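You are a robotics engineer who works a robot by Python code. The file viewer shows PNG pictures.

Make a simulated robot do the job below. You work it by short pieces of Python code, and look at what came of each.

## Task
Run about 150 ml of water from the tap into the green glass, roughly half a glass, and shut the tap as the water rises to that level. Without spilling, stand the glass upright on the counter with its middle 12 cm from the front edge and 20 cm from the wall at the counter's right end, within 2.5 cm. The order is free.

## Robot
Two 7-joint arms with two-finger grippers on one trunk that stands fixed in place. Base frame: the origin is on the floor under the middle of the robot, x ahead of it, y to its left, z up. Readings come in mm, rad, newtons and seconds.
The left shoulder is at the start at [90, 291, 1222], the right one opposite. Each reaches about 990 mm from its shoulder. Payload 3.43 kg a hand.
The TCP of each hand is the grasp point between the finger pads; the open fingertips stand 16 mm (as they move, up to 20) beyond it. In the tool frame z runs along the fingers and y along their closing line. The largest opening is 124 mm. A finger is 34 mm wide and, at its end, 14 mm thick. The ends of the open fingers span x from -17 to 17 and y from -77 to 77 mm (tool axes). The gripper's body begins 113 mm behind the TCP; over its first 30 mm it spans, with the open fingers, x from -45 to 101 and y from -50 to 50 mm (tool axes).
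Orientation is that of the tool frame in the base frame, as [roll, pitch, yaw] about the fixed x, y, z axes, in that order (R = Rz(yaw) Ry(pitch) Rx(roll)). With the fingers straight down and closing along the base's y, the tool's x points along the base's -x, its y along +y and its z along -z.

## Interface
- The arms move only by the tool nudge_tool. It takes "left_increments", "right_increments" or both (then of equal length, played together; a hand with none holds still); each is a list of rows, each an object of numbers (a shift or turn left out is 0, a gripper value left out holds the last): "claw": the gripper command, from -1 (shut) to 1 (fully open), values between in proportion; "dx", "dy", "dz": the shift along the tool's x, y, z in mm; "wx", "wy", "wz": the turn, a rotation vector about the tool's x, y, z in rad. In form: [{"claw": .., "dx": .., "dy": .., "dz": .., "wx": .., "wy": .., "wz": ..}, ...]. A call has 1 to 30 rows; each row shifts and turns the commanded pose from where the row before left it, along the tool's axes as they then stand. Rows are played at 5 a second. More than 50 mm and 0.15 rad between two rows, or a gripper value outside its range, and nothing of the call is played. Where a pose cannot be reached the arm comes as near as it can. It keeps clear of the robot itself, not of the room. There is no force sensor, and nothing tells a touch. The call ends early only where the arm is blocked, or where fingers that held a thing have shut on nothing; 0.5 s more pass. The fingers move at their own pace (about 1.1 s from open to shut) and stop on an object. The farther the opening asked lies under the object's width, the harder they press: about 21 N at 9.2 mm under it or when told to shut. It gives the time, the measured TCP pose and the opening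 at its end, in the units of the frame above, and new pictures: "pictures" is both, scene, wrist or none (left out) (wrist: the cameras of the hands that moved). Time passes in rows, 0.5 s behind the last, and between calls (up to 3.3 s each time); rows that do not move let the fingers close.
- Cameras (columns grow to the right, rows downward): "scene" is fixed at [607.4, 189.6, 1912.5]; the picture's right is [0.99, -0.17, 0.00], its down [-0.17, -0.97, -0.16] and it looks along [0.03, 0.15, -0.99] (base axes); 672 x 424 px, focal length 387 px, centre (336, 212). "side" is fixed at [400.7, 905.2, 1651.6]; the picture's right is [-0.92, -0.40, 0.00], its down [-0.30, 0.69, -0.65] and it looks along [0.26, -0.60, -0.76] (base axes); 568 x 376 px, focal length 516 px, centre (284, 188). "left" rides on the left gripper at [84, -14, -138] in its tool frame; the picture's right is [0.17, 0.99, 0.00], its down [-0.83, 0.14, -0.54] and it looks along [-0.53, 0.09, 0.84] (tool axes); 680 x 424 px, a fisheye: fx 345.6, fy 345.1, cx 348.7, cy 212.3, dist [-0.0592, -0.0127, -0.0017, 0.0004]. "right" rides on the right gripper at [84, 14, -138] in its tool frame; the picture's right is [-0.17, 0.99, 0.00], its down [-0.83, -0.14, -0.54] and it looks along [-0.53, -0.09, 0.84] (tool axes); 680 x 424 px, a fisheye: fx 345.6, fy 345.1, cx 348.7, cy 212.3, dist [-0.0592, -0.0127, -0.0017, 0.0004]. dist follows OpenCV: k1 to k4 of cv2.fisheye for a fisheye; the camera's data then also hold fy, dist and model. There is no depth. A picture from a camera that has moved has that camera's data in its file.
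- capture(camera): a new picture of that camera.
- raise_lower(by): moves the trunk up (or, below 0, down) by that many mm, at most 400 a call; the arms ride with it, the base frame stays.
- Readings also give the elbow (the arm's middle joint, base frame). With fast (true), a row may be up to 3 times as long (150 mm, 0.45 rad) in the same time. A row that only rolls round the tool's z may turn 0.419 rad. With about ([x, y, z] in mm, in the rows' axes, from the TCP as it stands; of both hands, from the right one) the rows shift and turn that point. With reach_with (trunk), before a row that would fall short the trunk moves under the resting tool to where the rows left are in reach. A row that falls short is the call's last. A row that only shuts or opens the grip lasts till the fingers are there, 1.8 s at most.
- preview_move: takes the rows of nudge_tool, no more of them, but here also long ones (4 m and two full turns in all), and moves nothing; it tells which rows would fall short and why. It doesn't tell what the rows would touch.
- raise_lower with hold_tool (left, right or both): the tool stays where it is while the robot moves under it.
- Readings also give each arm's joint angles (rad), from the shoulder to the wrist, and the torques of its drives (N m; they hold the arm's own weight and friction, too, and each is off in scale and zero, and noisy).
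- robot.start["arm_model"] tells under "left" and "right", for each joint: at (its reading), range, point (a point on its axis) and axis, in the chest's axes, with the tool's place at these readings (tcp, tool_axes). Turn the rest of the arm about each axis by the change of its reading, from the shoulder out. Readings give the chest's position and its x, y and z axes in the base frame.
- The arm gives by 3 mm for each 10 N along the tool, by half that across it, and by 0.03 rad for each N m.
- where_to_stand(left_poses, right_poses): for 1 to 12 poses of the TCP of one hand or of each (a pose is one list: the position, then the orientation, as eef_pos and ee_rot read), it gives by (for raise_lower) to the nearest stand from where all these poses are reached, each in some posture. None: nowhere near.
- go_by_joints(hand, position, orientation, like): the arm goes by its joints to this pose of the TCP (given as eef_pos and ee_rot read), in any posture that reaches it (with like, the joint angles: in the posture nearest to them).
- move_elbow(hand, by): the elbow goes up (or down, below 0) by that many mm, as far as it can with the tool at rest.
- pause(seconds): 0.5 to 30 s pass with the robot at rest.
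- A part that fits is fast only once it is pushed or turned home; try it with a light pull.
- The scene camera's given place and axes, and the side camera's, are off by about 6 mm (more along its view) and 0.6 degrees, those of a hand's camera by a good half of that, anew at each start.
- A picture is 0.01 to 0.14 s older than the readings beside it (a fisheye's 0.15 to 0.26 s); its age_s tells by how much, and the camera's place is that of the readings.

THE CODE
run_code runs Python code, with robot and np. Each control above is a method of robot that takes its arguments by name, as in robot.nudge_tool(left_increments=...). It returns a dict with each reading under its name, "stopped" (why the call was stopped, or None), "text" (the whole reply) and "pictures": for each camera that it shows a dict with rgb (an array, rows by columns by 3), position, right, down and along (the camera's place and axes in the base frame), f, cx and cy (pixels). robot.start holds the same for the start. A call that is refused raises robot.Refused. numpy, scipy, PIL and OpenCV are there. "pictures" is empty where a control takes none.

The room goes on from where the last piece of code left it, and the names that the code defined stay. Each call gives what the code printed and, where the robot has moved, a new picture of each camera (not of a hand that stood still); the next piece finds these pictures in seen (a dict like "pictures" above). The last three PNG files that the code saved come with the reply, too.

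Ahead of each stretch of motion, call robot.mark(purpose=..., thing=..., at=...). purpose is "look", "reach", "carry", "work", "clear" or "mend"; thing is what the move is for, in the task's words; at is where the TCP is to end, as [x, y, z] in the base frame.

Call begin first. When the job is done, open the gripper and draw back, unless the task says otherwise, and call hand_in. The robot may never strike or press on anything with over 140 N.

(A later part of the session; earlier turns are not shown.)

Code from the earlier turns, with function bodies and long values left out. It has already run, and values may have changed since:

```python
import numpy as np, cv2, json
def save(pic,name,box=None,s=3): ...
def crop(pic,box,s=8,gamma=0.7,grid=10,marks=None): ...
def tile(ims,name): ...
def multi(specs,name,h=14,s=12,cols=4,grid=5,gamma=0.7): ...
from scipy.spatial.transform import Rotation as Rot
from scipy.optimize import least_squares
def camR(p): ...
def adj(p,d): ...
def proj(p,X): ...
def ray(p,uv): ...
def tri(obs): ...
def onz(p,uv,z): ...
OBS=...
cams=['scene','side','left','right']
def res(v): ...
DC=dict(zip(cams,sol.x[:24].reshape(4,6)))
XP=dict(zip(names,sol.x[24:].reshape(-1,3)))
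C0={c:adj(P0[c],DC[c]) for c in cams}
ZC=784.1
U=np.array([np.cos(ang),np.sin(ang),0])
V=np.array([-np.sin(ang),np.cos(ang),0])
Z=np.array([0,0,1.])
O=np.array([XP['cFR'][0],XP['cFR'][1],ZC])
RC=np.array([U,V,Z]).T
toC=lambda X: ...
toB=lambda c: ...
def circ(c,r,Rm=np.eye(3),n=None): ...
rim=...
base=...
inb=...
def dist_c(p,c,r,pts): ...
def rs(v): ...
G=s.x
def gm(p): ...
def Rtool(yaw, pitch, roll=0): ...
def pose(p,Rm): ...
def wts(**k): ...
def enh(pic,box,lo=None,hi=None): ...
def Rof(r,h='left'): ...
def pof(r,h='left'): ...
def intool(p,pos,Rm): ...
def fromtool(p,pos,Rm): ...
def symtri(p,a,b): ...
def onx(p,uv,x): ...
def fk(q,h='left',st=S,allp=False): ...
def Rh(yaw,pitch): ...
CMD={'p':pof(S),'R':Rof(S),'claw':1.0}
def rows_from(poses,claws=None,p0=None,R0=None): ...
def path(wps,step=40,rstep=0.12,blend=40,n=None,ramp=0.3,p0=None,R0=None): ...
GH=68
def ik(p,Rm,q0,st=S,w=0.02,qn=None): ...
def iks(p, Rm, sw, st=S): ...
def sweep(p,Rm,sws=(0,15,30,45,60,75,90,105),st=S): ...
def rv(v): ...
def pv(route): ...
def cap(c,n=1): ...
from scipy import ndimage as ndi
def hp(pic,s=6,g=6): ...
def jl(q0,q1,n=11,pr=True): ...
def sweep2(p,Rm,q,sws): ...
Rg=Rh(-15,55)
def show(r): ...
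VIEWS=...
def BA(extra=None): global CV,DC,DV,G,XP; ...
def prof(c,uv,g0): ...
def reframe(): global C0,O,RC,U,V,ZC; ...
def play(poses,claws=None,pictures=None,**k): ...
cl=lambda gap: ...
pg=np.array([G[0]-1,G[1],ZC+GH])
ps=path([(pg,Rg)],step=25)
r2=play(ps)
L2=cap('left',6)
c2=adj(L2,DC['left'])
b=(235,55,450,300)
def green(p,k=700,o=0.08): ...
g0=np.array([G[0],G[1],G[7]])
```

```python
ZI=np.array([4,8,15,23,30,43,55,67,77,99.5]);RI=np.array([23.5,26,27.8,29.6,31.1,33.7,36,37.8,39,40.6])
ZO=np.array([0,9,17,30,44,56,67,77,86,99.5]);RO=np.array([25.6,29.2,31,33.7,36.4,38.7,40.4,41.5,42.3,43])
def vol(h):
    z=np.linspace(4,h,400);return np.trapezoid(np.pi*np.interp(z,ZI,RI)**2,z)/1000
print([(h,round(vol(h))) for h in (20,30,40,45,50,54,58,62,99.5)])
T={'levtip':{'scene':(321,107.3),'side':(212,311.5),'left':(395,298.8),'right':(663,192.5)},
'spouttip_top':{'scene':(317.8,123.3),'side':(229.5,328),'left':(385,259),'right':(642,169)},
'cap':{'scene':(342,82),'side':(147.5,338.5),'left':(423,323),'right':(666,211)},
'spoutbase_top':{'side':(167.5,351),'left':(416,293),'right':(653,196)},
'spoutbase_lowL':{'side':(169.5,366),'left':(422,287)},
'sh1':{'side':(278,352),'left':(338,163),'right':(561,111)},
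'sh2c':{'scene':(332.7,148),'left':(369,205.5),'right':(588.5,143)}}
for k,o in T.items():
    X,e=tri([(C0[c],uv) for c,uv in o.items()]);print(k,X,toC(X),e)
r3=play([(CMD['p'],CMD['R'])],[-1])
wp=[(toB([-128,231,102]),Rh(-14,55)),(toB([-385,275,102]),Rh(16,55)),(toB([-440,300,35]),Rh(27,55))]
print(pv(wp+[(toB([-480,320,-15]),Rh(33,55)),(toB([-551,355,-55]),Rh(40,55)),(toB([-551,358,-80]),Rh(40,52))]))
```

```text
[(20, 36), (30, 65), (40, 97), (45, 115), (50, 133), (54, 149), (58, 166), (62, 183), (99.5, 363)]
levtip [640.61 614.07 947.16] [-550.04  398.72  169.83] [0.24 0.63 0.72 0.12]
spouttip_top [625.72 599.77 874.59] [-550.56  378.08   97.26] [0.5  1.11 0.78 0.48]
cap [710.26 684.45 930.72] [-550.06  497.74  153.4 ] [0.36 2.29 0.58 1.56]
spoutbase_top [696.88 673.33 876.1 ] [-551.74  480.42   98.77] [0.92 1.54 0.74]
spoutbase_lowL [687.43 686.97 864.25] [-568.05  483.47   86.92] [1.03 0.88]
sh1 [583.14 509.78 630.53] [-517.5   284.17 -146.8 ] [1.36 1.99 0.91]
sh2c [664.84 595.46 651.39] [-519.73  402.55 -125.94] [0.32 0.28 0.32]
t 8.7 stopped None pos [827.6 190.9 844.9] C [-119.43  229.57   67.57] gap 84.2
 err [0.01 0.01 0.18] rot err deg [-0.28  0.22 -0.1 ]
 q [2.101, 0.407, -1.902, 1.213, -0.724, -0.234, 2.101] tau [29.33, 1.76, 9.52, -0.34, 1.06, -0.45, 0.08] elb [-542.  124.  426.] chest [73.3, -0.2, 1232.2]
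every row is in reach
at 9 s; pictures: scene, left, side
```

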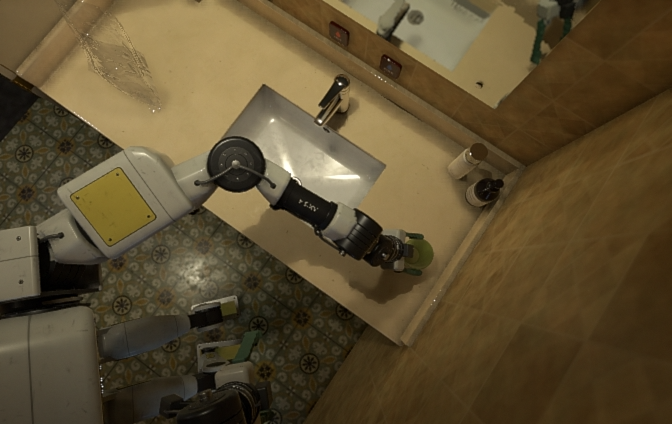

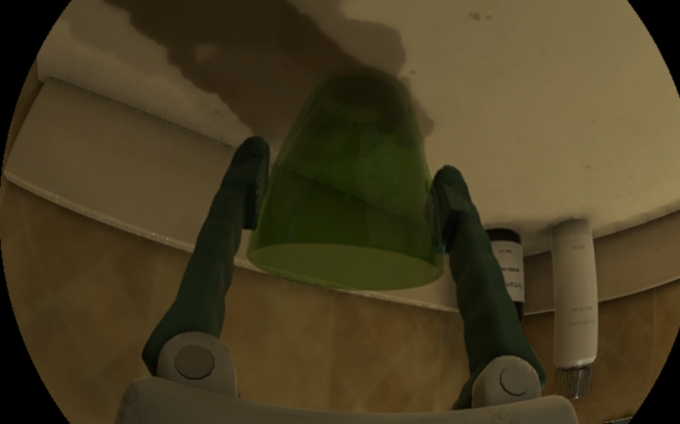

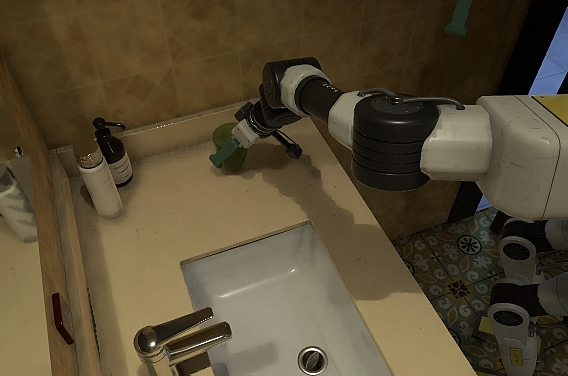

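```python
L3=cap('left',3)
robot.mark(purpose='carry',thing='the green glass, to stand under the tap',at=[float(x) for x in toB([-551,360,-74])])
wp=[(toB([-124,230,106]),Rh(-14.5,55)),(toB([-400,278,104]),Rh(16,55)),(toB([-440,300,35]),Rh(25,55))]
ps=path(wp,step=36,blend=30)
print(len(ps));print(np.array([toC(p) for p,_ in ps]).round());print(pv(ps))
r4=play(ps)
```

```text
16
[[-120.  230.   69.]
 [-121.  230.   77.]
 [-126.  230.   93.]
 [-144.  233.  105.]
 [-178.  239.  106.]
 [-213.  245.  105.]
 [-248.  252.  105.]
 [-284.  258.  105.]
 [-319.  264.  105.]
 [-354.  270.  104.]
 [-388.  277.  101.]
 [-412.  285.   83.]
 [-426.  292.   59.]
 [-435.  298.   43.]
 [-439.  300.   36.]
 [-440.  300.   35.]]
every row is in reach
t 11.3 stopped stopped in row 9 (left hand): the held thing left the tool; the commanded pose is now the measured one pos [717.5 346.9 880.7] C [-307.42  262.96  103.37] gap 24.0
 err [  68.15 -119.6    68.37] rot err deg [11.17 -0.01 15.99]
 q [2.199, 0.805, -1.885, 1.745, -0.956, -0.513, 2.508] tau [24.52, 1.83, 11.01, 0.15, 0.82, -0.72, 0.02] elb [-690.  166.  455.] chest [71.8, -0.1, 1231.7]
at 11 s; pictures: scene, left, side
```

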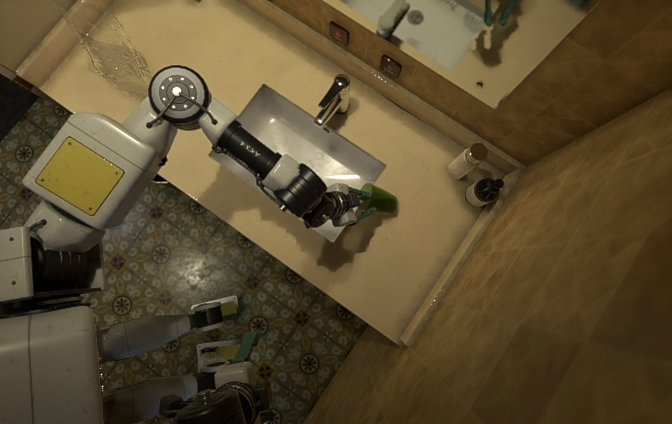

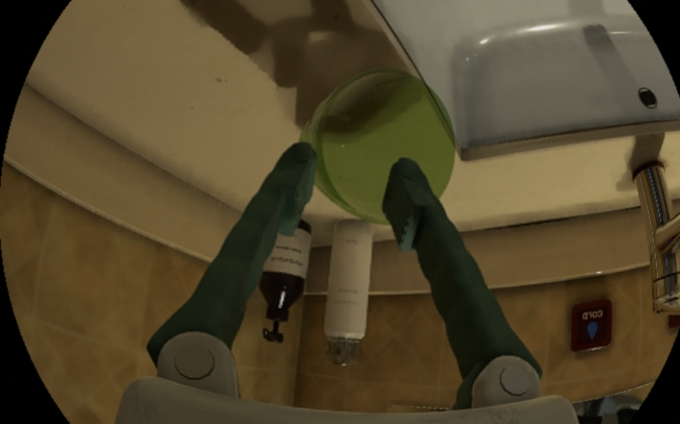

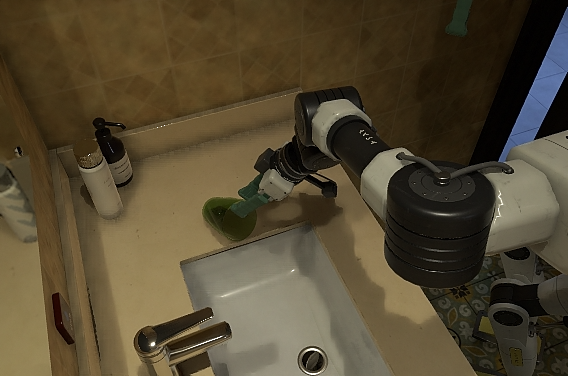

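```python
P4=dict(seen);CMD.update(p=pof(r4),R=Rof(r4))
print(r4['text'])
a=cap('scene');b_=cap('side');c=cap('left');d=cap('right')
tile([crop(P4['scene'],(330,160,420,240),8),crop(a,(330,160,420,240),8)],'a.png')
tile([crop(P4['side'],(185,170,285,260),7),crop(b_,(185,170,285,260),7)],'b.png')
tile([crop(L3,(200,50,500,310),3,gamma=0.5,grid=20),crop(c,(200,50,500,310),3,gamma=0.6,grid=20)],'c.png')
```

```text
clock: 11.3
left_eef_pos: [717.5, 346.9, 880.7]
left_ee_rot: [3.141, 0.611, -3.046]
left_finger_gap: 24.0
left_joint angles: [2.199, 0.805, -1.885, 1.745, -0.956, -0.513, 2.508]
left_joint torques: [24.52, 1.83, 11.01, 0.15, 0.82, -0.72, 0.02]
left_elbow: [377.3, 546.7, 1232.0]
right_eef_pos: [432.9, 26.4, 1189.2]
right_ee_rot: [-3.139, 0.002, 3.141]
right_finger_gap: 123.8
right_joint angles: [2.937, -0.002, -1.639, 1.662, -1.408, 0.796, -3.011]
right_joint torques: [15.22, 7.05, 6.06, -5.48, 0.32, -0.17, -0.21]
right_elbow: [356.9, -255.2, 1494.9]
left joints allow a turn about the tool's z of: [5.76, -0.524]
trunk travel left (down, up): [-376.0, 215.0]
chest position: [71.8, -0.1, 1231.7]
chest axes: [[0.8473, -0.0001, -0.5311], [-0.0001, 1.0, -0.0002], [0.5311, 0.0002, 0.8473]]
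stopped in row 9 (left hand): the held thing left the tool; the commanded pose is now the measured one
at 11 s; pictures: a.png, b.png, c.png
```

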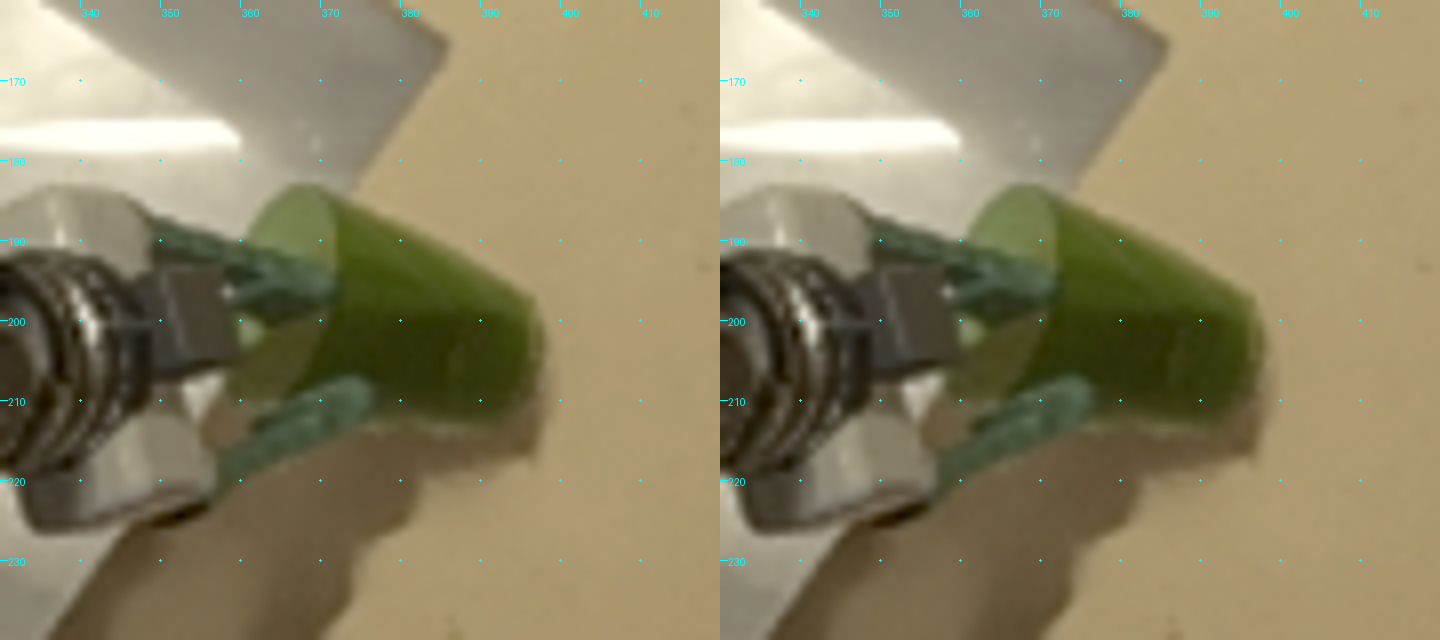

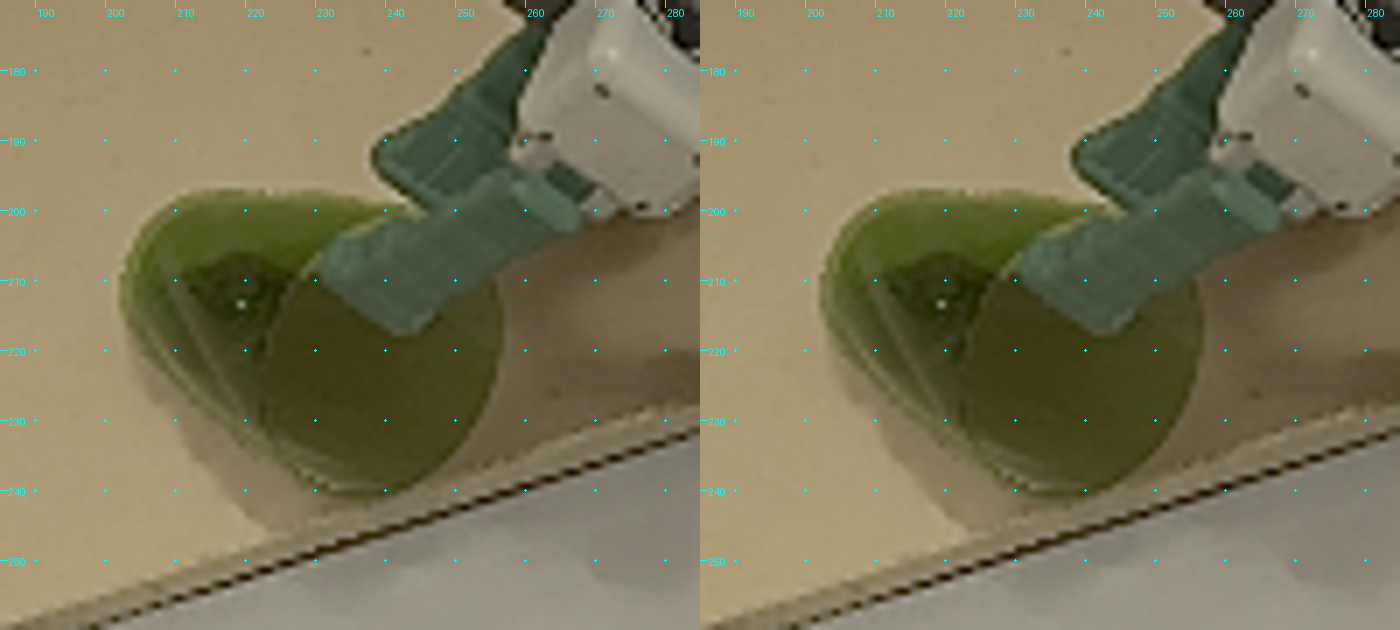

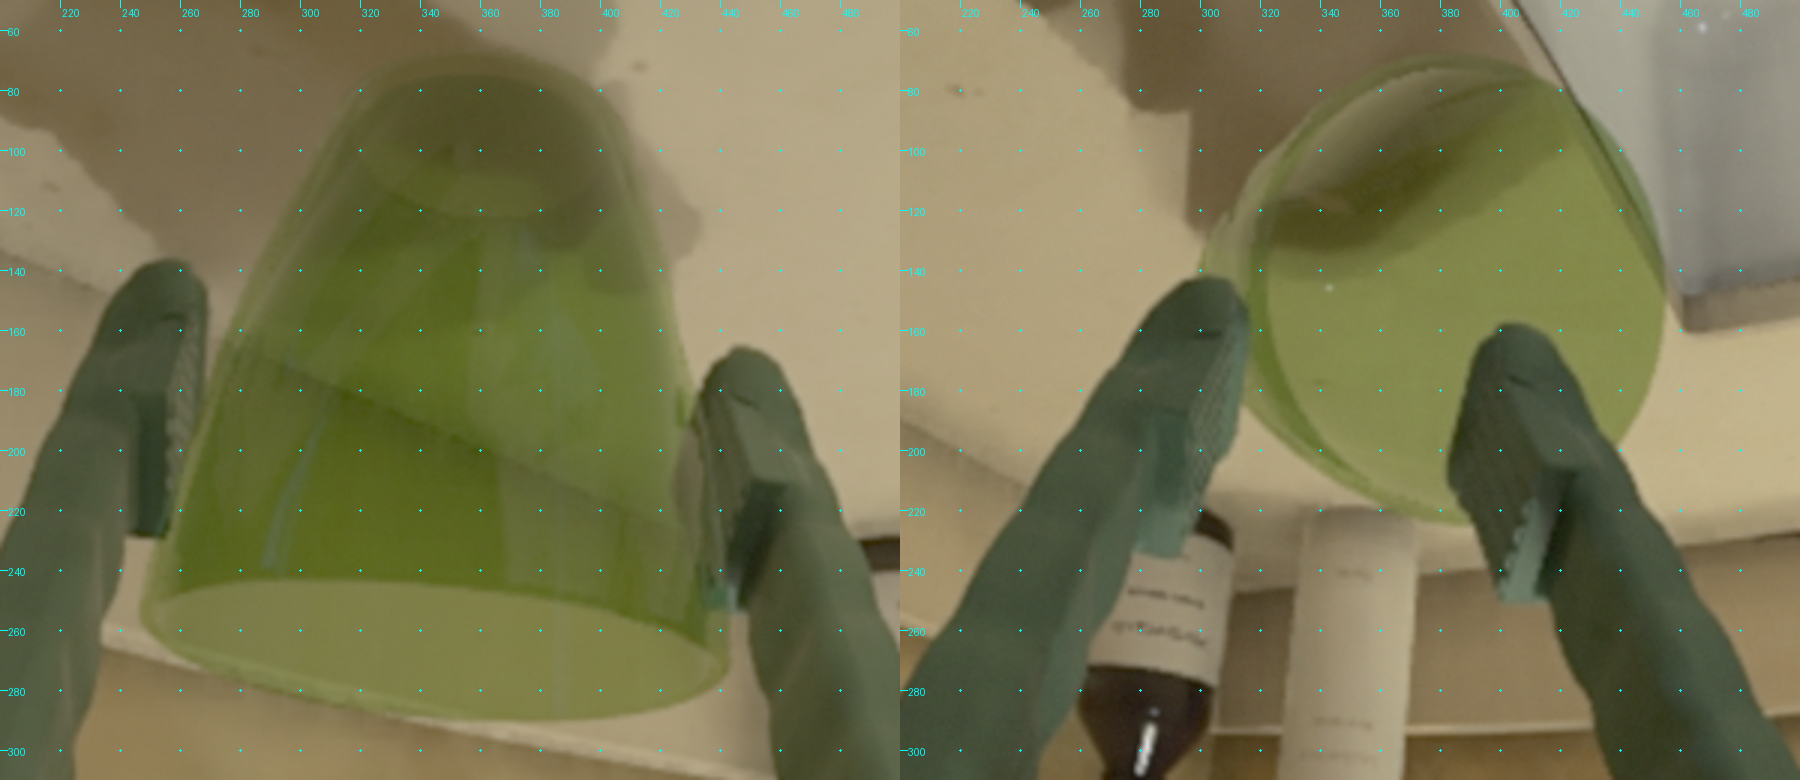

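```python
HG=99.5;RG=43.0
def axR(a):
    a=a/np.linalg.norm(a);x=np.cross(a,[0.3,0.2,0.1] if abs(a[2])>0.9 else Z);x/=np.linalg.norm(x);return np.array([x,np.cross(a,x),a]).T
def dist_c2(p,c,r,Rm,pts):
    q=proj(p,circ(c,r,Rm));cen=q.mean(0);out=[]
    for uv in pts:
        d=np.linalg.norm(q-uv,axis=1);i=d.argmin()
        t=q[(i+1)%720]-q[i-1];n=np.array([t[1],-t[0]]);n/=np.linalg.norm(n)+1e-12
        if n@(q[i]-cen)<0:n=-n
        out.append(n@(uv-q[i]))
    return out
from scipy.spatial import ConvexHull
def gpts(b,a,n=72): 
    Rm=axR(a);return np.concatenate([circ(b+Rm[:,2]*z,r,Rm,n) for z,r in zip(ZO,RO)])
def fitglass(obs,b0,a0):
    # obs: list of (camera, rim points, silhouette points)
    R0=axR(np.array(a0,float))
    def un(v): return v[:3],R0@Rot.from_rotvec([v[3]/100,v[4]/100,0]).as_matrix()
    def f(v):
        b,Rm=un(v);r=[]
        for p,rp,sp in obs:
            r+=dist_c2(p,b+Rm[:,2]*HG,RG,Rm,rp)
            if len(sp):
                E=ConvexHull(proj(p,gpts(b,Rm[:,2]))).equations
                r+=list((np.array(sp)@E[:,:2].T+E[:,2]).max(1))
        return r
    s=least_squares(f,np.r_[b0,0,0],loss='soft_l1');b,Rm=un(s.x)
    a=Rm[:,2];ac=a@RC
    print('base',toC(b),'rim',toC(b+a*HG),'axis',ac,'tilt %.1f'%np.degrees(np.arccos(a[2])),'lowest %.1f'%(gpts(b,a)[:,2].min()-ZC),'rms %.2f'%np.sqrt(np.mean(s.fun**2)))
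    return b,a
print([P4[k]['age_s'] for k in P4])
bb,aa=fitglass([(C0['scene'],[(368,183),(372,190),(368.5,206),(361,189),(357.8,207)],[(380,189),(396,197),(398,203),(392,213),(380,213.7)]),
 (C0['side'],[(257,217),(238,241),(250,235),(222.3,226),(227,210)],[(202,211),(215,197),(206,222),(218,233),(232,198)])],toB([-225,330,25]),np.array([-0.8,-0.3,0.5])@RC.T)
c4=adj(P4['left'],DC['left'])
fitglass([(c4,[(382,68),(455.5,148),(388,224.5),(316,150),(428,87),(335,92),(440,198)],[(300.5,140),(320,103)])],bb,aa)
LT=intool(adj(L2,DC['left']),pg,Rg);print(LT['position'])
for nm,l in {'84':[((254,229),-13),((255,181),13),((268,147),16),((266,185),-16),((436,253),-13),((449,212),13),((436,175),16)],
 '45':[((294,235),-13),((296,187),13),((315,152),16),((312,195),-16),((400,250),-13),((414,204),13),((392,167),16),((383,205),-16)]}.items():
    print(nm,[onx(LT,uv,x).round(1).tolist() for uv,x in l])
tile([crop(L3,(215,125,295,265),7,gamma=0.45),crop(L3,(405,150,485,290),7,gamma=0.45)],'a.png')
crop(P4['left'],(130,120,560,424),3.5,gamma=0.5,grid=20).save('b.png')
```

```text
[0.117, 0.22, 0.2, 0.109]
base [-242.76  323.29   23.14] rim [-324.22  284.58   65.17] axis [-0.82 -0.39  0.42] tilt 65.0 lowest -0.1 rms 0.56
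base [-245.06  326.     21.53] rim [-321.81  280.17   65.23] axis [-0.77 -0.46  0.44] tilt 63.9 lowest -1.5 rms 0.47
[  80.55  -13.73 -138.04]
84 [[-13.0, -39.5, -14.9], [13.0, -39.2, -17.4], [16.0, -39.8, 11.6], [-16.0, -42.9, 31.4], [-13.0, 45.8, -15.0], [13.0, 42.1, -19.8], [16.0, 42.2, 9.1]]
45 [[-13.0, -21.1, -15.0], [13.0, -22.2, -17.8], [16.0, -17.2, 13.1], [-16.0, -16.0, 27.4], [-13.0, 27.6, -15.9], [13.0, 26.6, -17.6], [16.0, 19.7, 9.4], [-16.0, 24.3, 27.6]]
at 11 s; pictures: a.png, b.png
```

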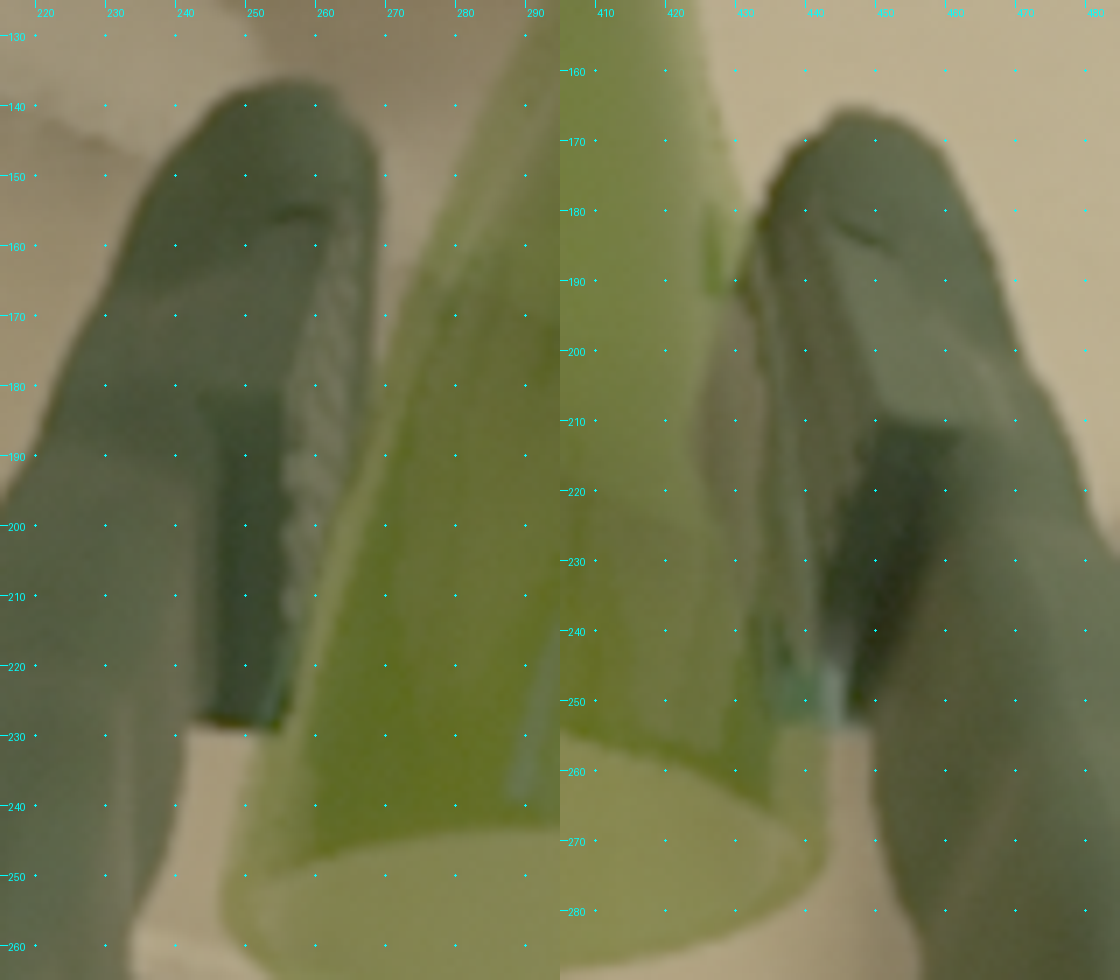

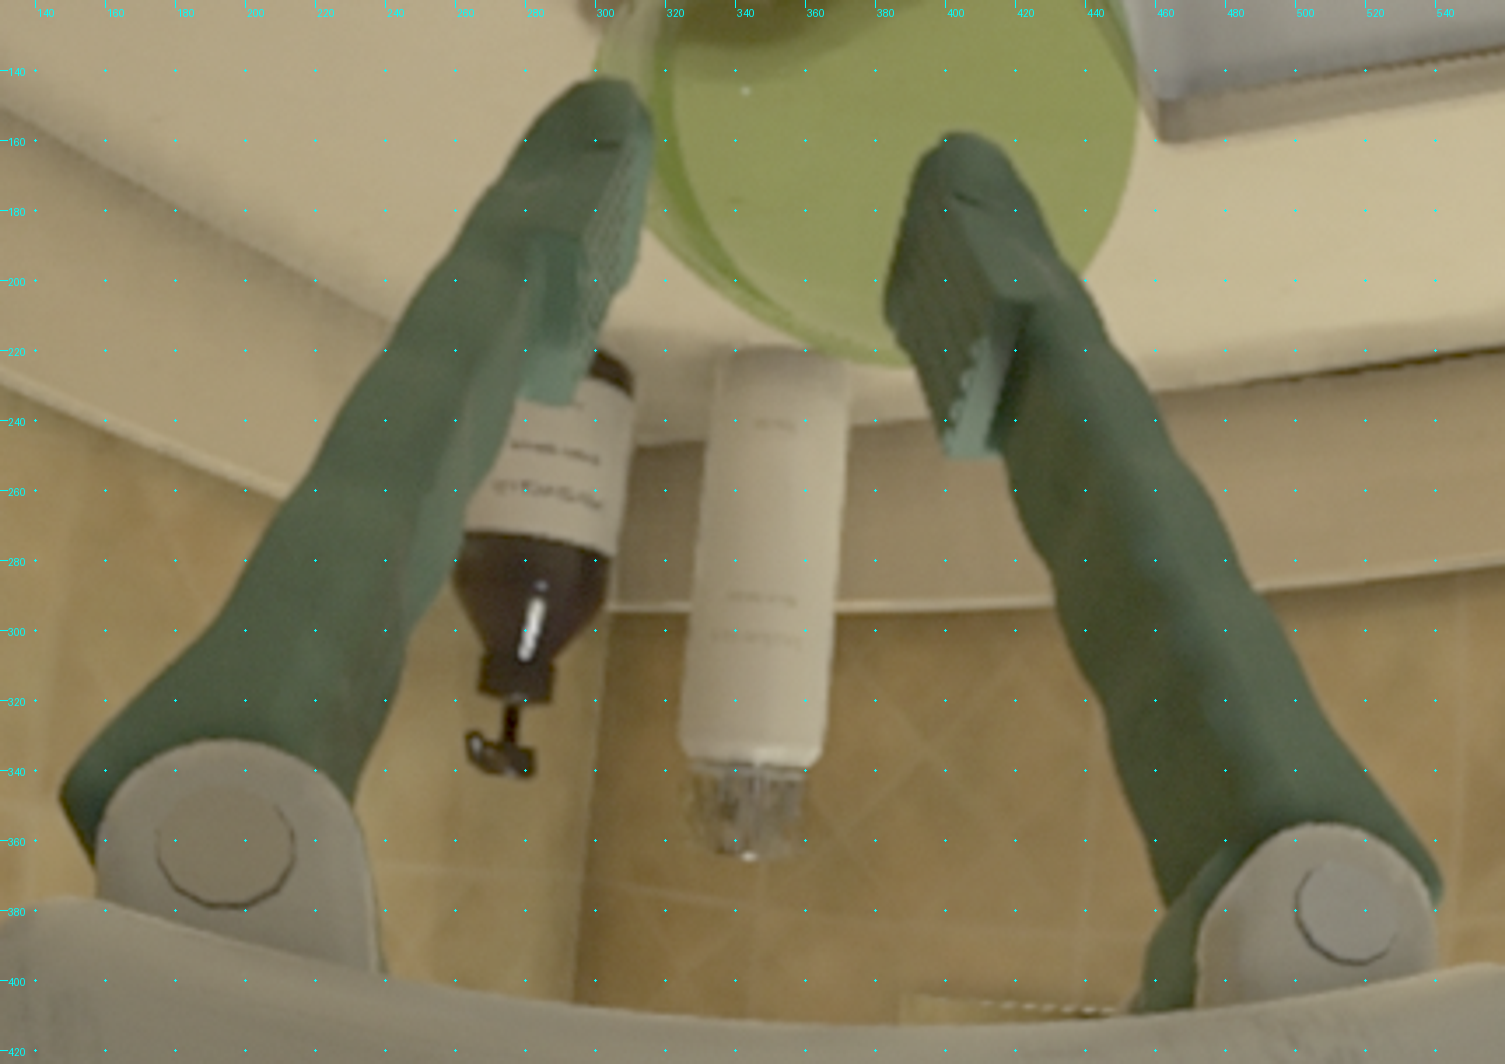

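```python
robot.mark(purpose='mend',thing='the green glass, which slipped and tipped over',at=[float(x) for x in CMD['p']])
r5=robot.pause(seconds=0.5);show(r5)
```

```text
t 11.8 stopped None pos [718.1 345.5 882.6] C [-306.01  262.39  105.27] gap 5.9
 err [ 0.6 -1.4  1.9] rot err deg [ 0.13  0.   -0.  ]
 q [2.197, 0.806, -1.885, 1.744, -0.953, -0.511, 2.505] tau [23.68, 1.65, 10.43, 0.59, 0.69, -0.84, 0.01] elb [-690.  166.  455.] chest [72.1, -0.3, 1231.7]
at 12 s; pictures: scene, left, side
```

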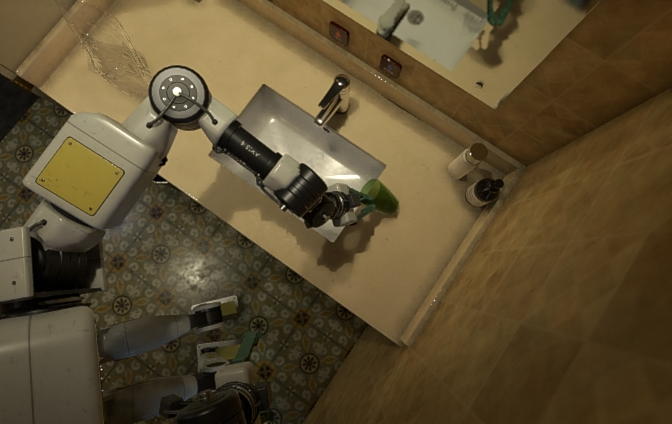

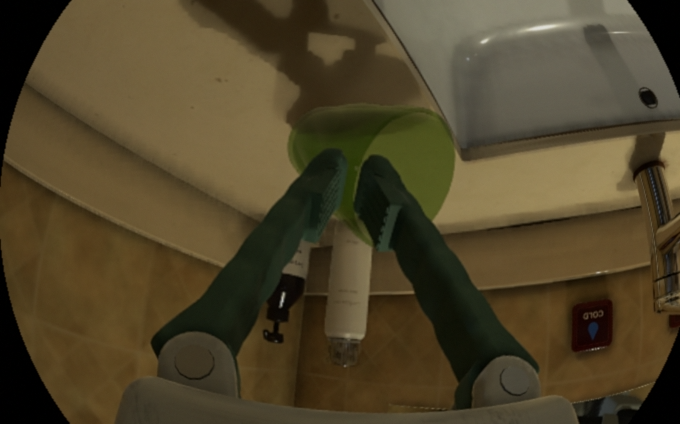

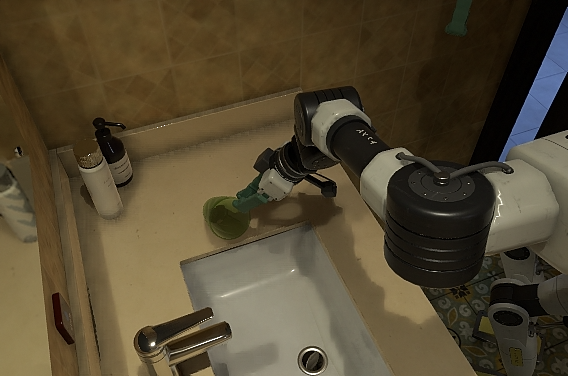

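```python
P5=dict(seen);L5=cap('left',3);R5=cap('right',3)
tile([crop(P5['scene'],(345,170,410,230),12,grid=5),crop(P5['side'],(195,180,270,250),11,grid=5)],'a.png')
b=(275,90,470,265);crop(enh(L5,b,0,110),b,7,gamma=0.9).save('b.png')
crop(R5,(440,120,620,290),6,gamma=0.7).save('c.png')
```

```text
at 12 s; pictures: a.png, b.png, c.png
```

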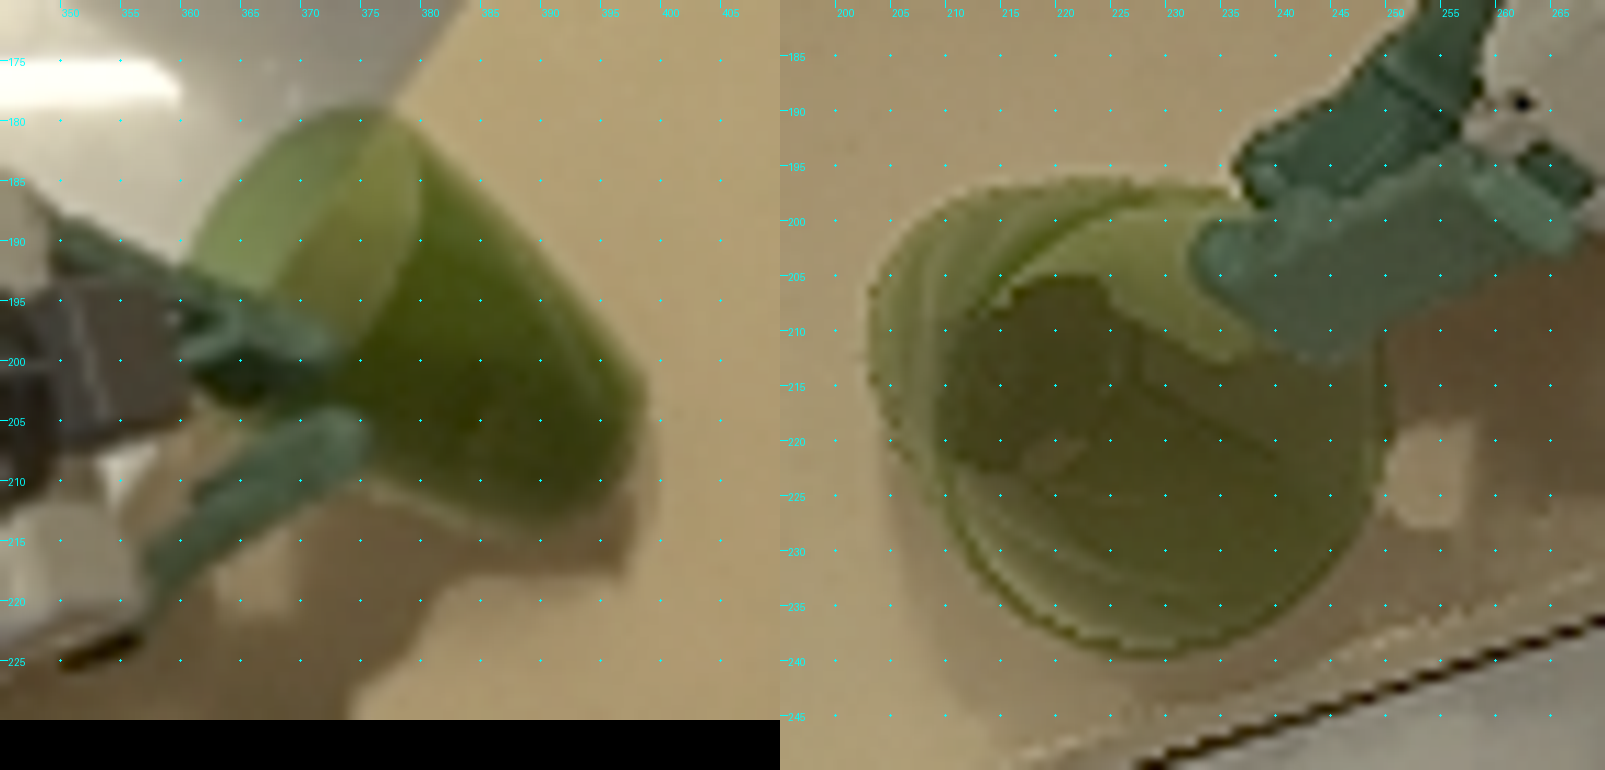

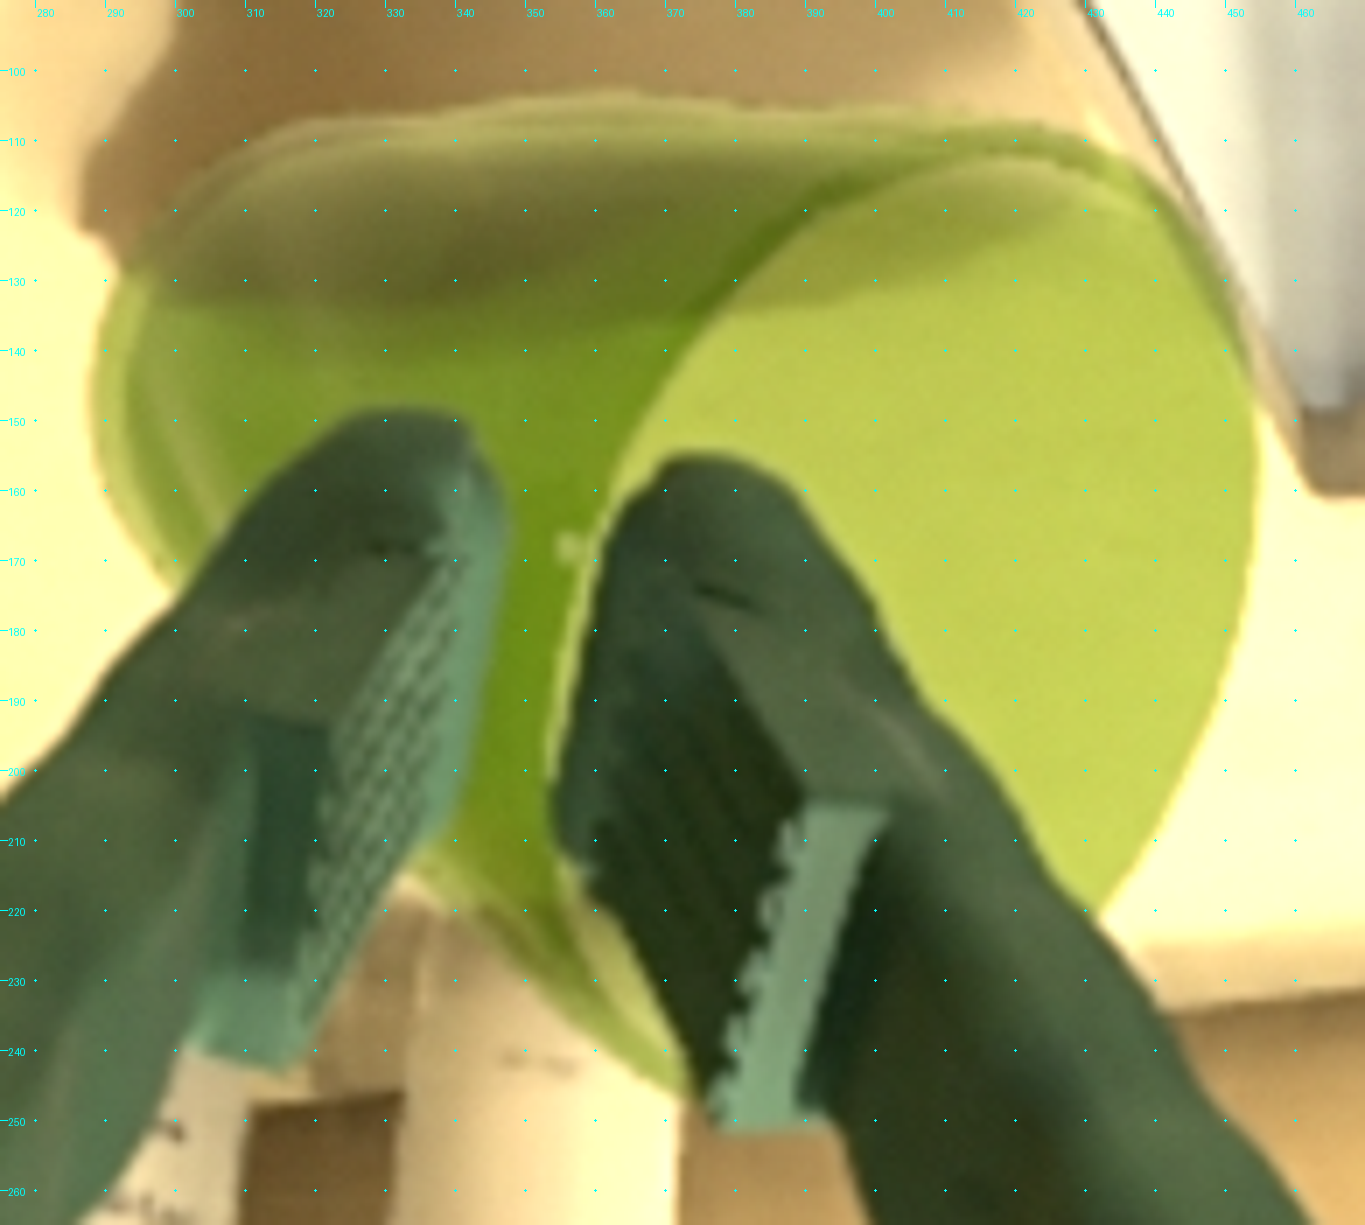

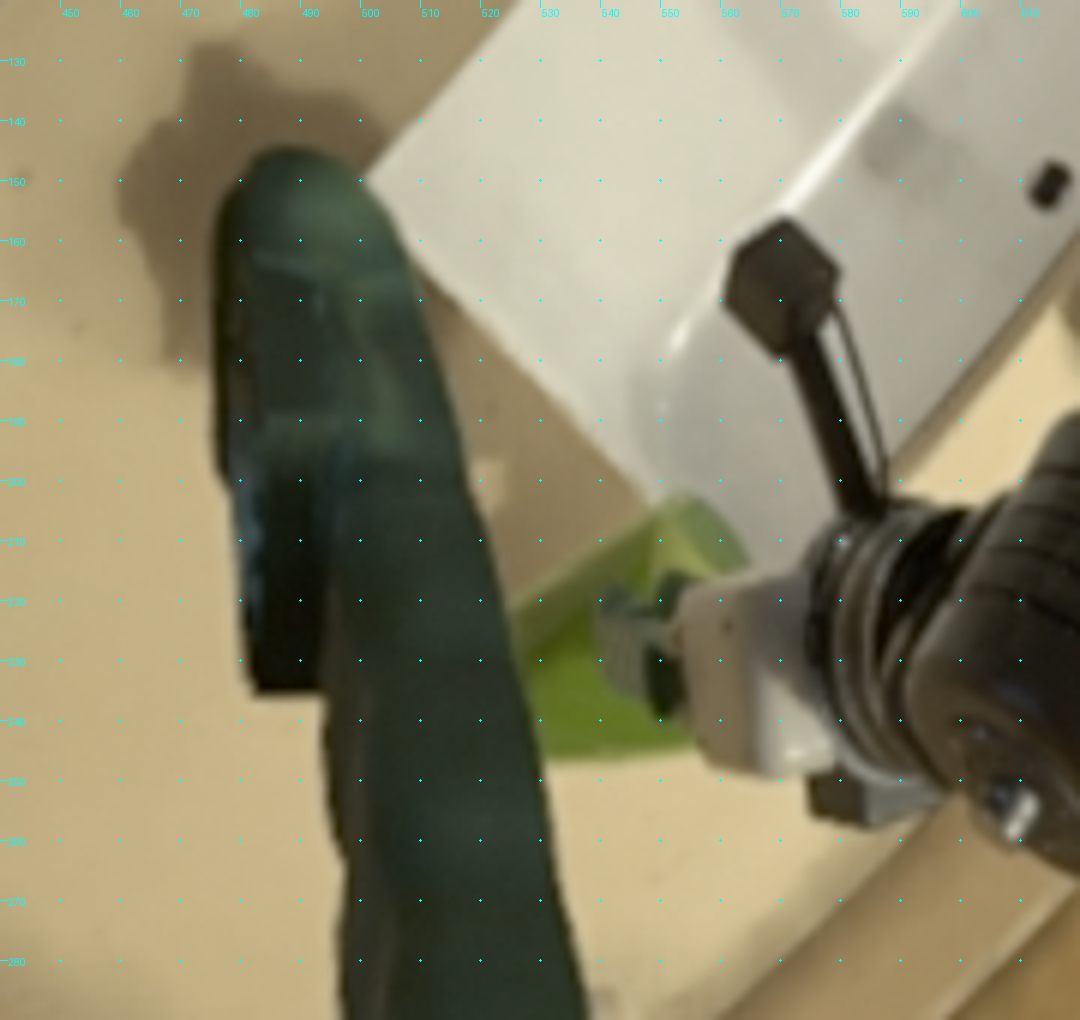

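```python
CMD.update(p=(pof(r4)+pof(r5))/2,R=Rof(r5))
b5,a5=fitglass([(C0['scene'],[(375,178.5),(380.3,186),(377,195.5),(361,190),(367,182)],[(390,191.3),(398.8,202),(397.3,209),(390,214.3),(380,211.8)]),
 (C0['side'],[(250.5,216),(228,240),(243,234),(208.7,219),(214,204),(230,197),(214,234)],[(202.8,211),(208,199.7),(221,196),(205,219)])],bb,aa)
c5=adj(L5,DC['left'])
b5l,a5l=fitglass([(c5,[(454.7,155),(450,188),(433,220),(438,115),(448,129),(420,107.5),(366,244),(352,200),(360,160),(376,131)],[(287.3,146),(300,118),(320,106.7),(360,103),(297,171),(340,220),(355,235.5)])],b5,a5)
for b,a in ((b5,a5),(b5l,a5l)):
    bt=(b-CMD['p'])@CMD['R'];at=a@CMD['R'];print('in tool: base',bt,'axis',at,'rim c',bt+at*HG)
    rr=circ(bt+at*HG,42,axR(at),36);print(rr[np.argsort(np.linalg.norm(rr-[0,0,16],axis=1))[:5]])
    for pt in ([-16,-3,16],[0,-3,17],[16,-3,16],[-16,3,16],[0,3,17],[16,3,16]):
        d=np.array(pt)-bt;h=d@at;print(pt,'h %.1f r %.1f'%(h,np.linalg.norm(d-h*at)))
```

```text
base [-242.72  316.54   21.6 ] rim [-322.26  304.18   80.08] axis [-0.8  -0.12  0.59] tilt 54.0 lowest 0.9 rms 0.46
base [-240.53  310.9    20.3 ] rim [-322.4   302.76   76.26] axis [-0.82 -0.08  0.56] tilt 55.8 lowest -0.9 rms 0.80
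in tool: base [-19.99 -14.5  115.02] axis [ 0.16  0.53 -0.83] rim c [-4.06 38.56 32.37]
[[  0.27   3.03  10.4 ]
 [  7.36   3.58  12.12]
 [ -6.96   3.55   9.34]
 [ 14.11   5.2   14.46]
 [-14.09   5.14   8.99]]
[-16, -3, 16] h 89.0 r 45.0
[0, -3, 17] h 90.8 r 43.6
[16, -3, 16] h 94.2 r 48.7
[-16, 3, 16] h 92.2 r 40.3
[0, 3, 17] h 94.0 r 38.6
[16, 3, 16] h 97.4 r 43.9
in tool: base [-16.85 -19.79 114.41] axis [ 0.16  0.58 -0.8 ] rim c [-0.9  37.76 34.82]
[[ 4.51  3.51 11.13]
 [-2.71  3.94 10.  ]
 [11.57  4.12 12.99]
 [-9.87  5.39  9.61]
 [18.25  5.76 15.51]]
[-16, -3, 16] h 88.6 r 46.1
[0, -3, 17] h 90.3 r 43.5
[16, -3, 16] h 93.7 r 47.6
[-16, 3, 16] h 92.0 r 41.7
[0, 3, 17] h 93.8 r 38.7
[16, 3, 16] h 97.2 r 42.9
at 12 s; pictures: none, as the robot has not moved
```

```python
b=(235,55,455,300)
tile([crop(green(L2),b,3.8,gamma=1),crop(green(L3),b,3.8,gamma=1)],'a.png')
def samp(a,uv): return ndi.map_coordinates(a,[uv[...,1]-0.5,uv[...,0]-0.5],order=1,mode='nearest')
def rimedges(pic,c,b,a,rad=42,search=8,skip=None):
    g=ndi.gaussian_filter(green(pic)['rgb'][...,0],1);q=proj(c,circ(b+a*HG,rad,axR(a),72));cen=q.mean(0);out=[]
    for i in range(72):
        t=q[(i+1)%72]-q[i-1];n=np.array([t[1],-t[0]]);n/=np.linalg.norm(n)
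        if n@(q[i]-cen)<0:n=-n
        s=np.arange(-search,search,0.25);v=samp(g,q[i]+s[:,None]*n);d=np.abs(np.gradient(v));out.append(q[i]+n*s[d.argmax()])
    return np.array(out)
g0=np.array([G[0],G[1],G[7]]);cc=CV['L2']
for pic,sp in ((L2,[(355,66.3),(335,68.7),(375,68.6),(388,74),(323,74),(303,100),(408,100)]),(L3,[(358,67),(338,69.5),(378,69),(392,75),(326,75),(306,100),(412,100)])):
    e=rimedges(pic,cc,g0,Z);bq,aq=fitglass([(cc,list(e),sp)],g0,Z);fw=np.array([np.cos(np.radians(-15)),np.sin(np.radians(-15)),0]);lf=np.cross(Z,fw)
    print('  base fwd,left,up',(bq-pg)@np.array([fw,lf,Z]).T,'rim',(bq+aq*HG-pg)@np.array([fw,lf,Z]).T)
for r in (r2,r3,r4,r5):print(r['left_joint torques'])
```

```text
base [-117.26  231.65    0.17] rim [-117.1   232.14   99.67] axis [0. 0. 1.] tilt 0.3 lowest 0.0 rms 0.97
  base fwd,left,up [  2.93   0.74 -67.22] rim [ 3.31  1.09 32.28]
base [-119.42  232.36    1.69] rim [-118.86  232.95  101.19] axis [0.01 0.01 1.  ] tilt 0.5 lowest 1.5 rms 1.32
  base fwd,left,up [  1.4    2.43 -65.7 ] rim [ 2.18  2.67 33.8 ]
[29.08, 1.33, 9.52, -0.48, 1.19, -0.57, 0.02]
[29.33, 1.76, 9.52, -0.34, 1.06, -0.45, 0.08]
[24.52, 1.83, 11.01, 0.15, 0.82, -0.72, 0.02]
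[23.68, 1.65, 10.43, 0.59, 0.69, -0.84, 0.01]
at 12 s; pictures: a.png
```

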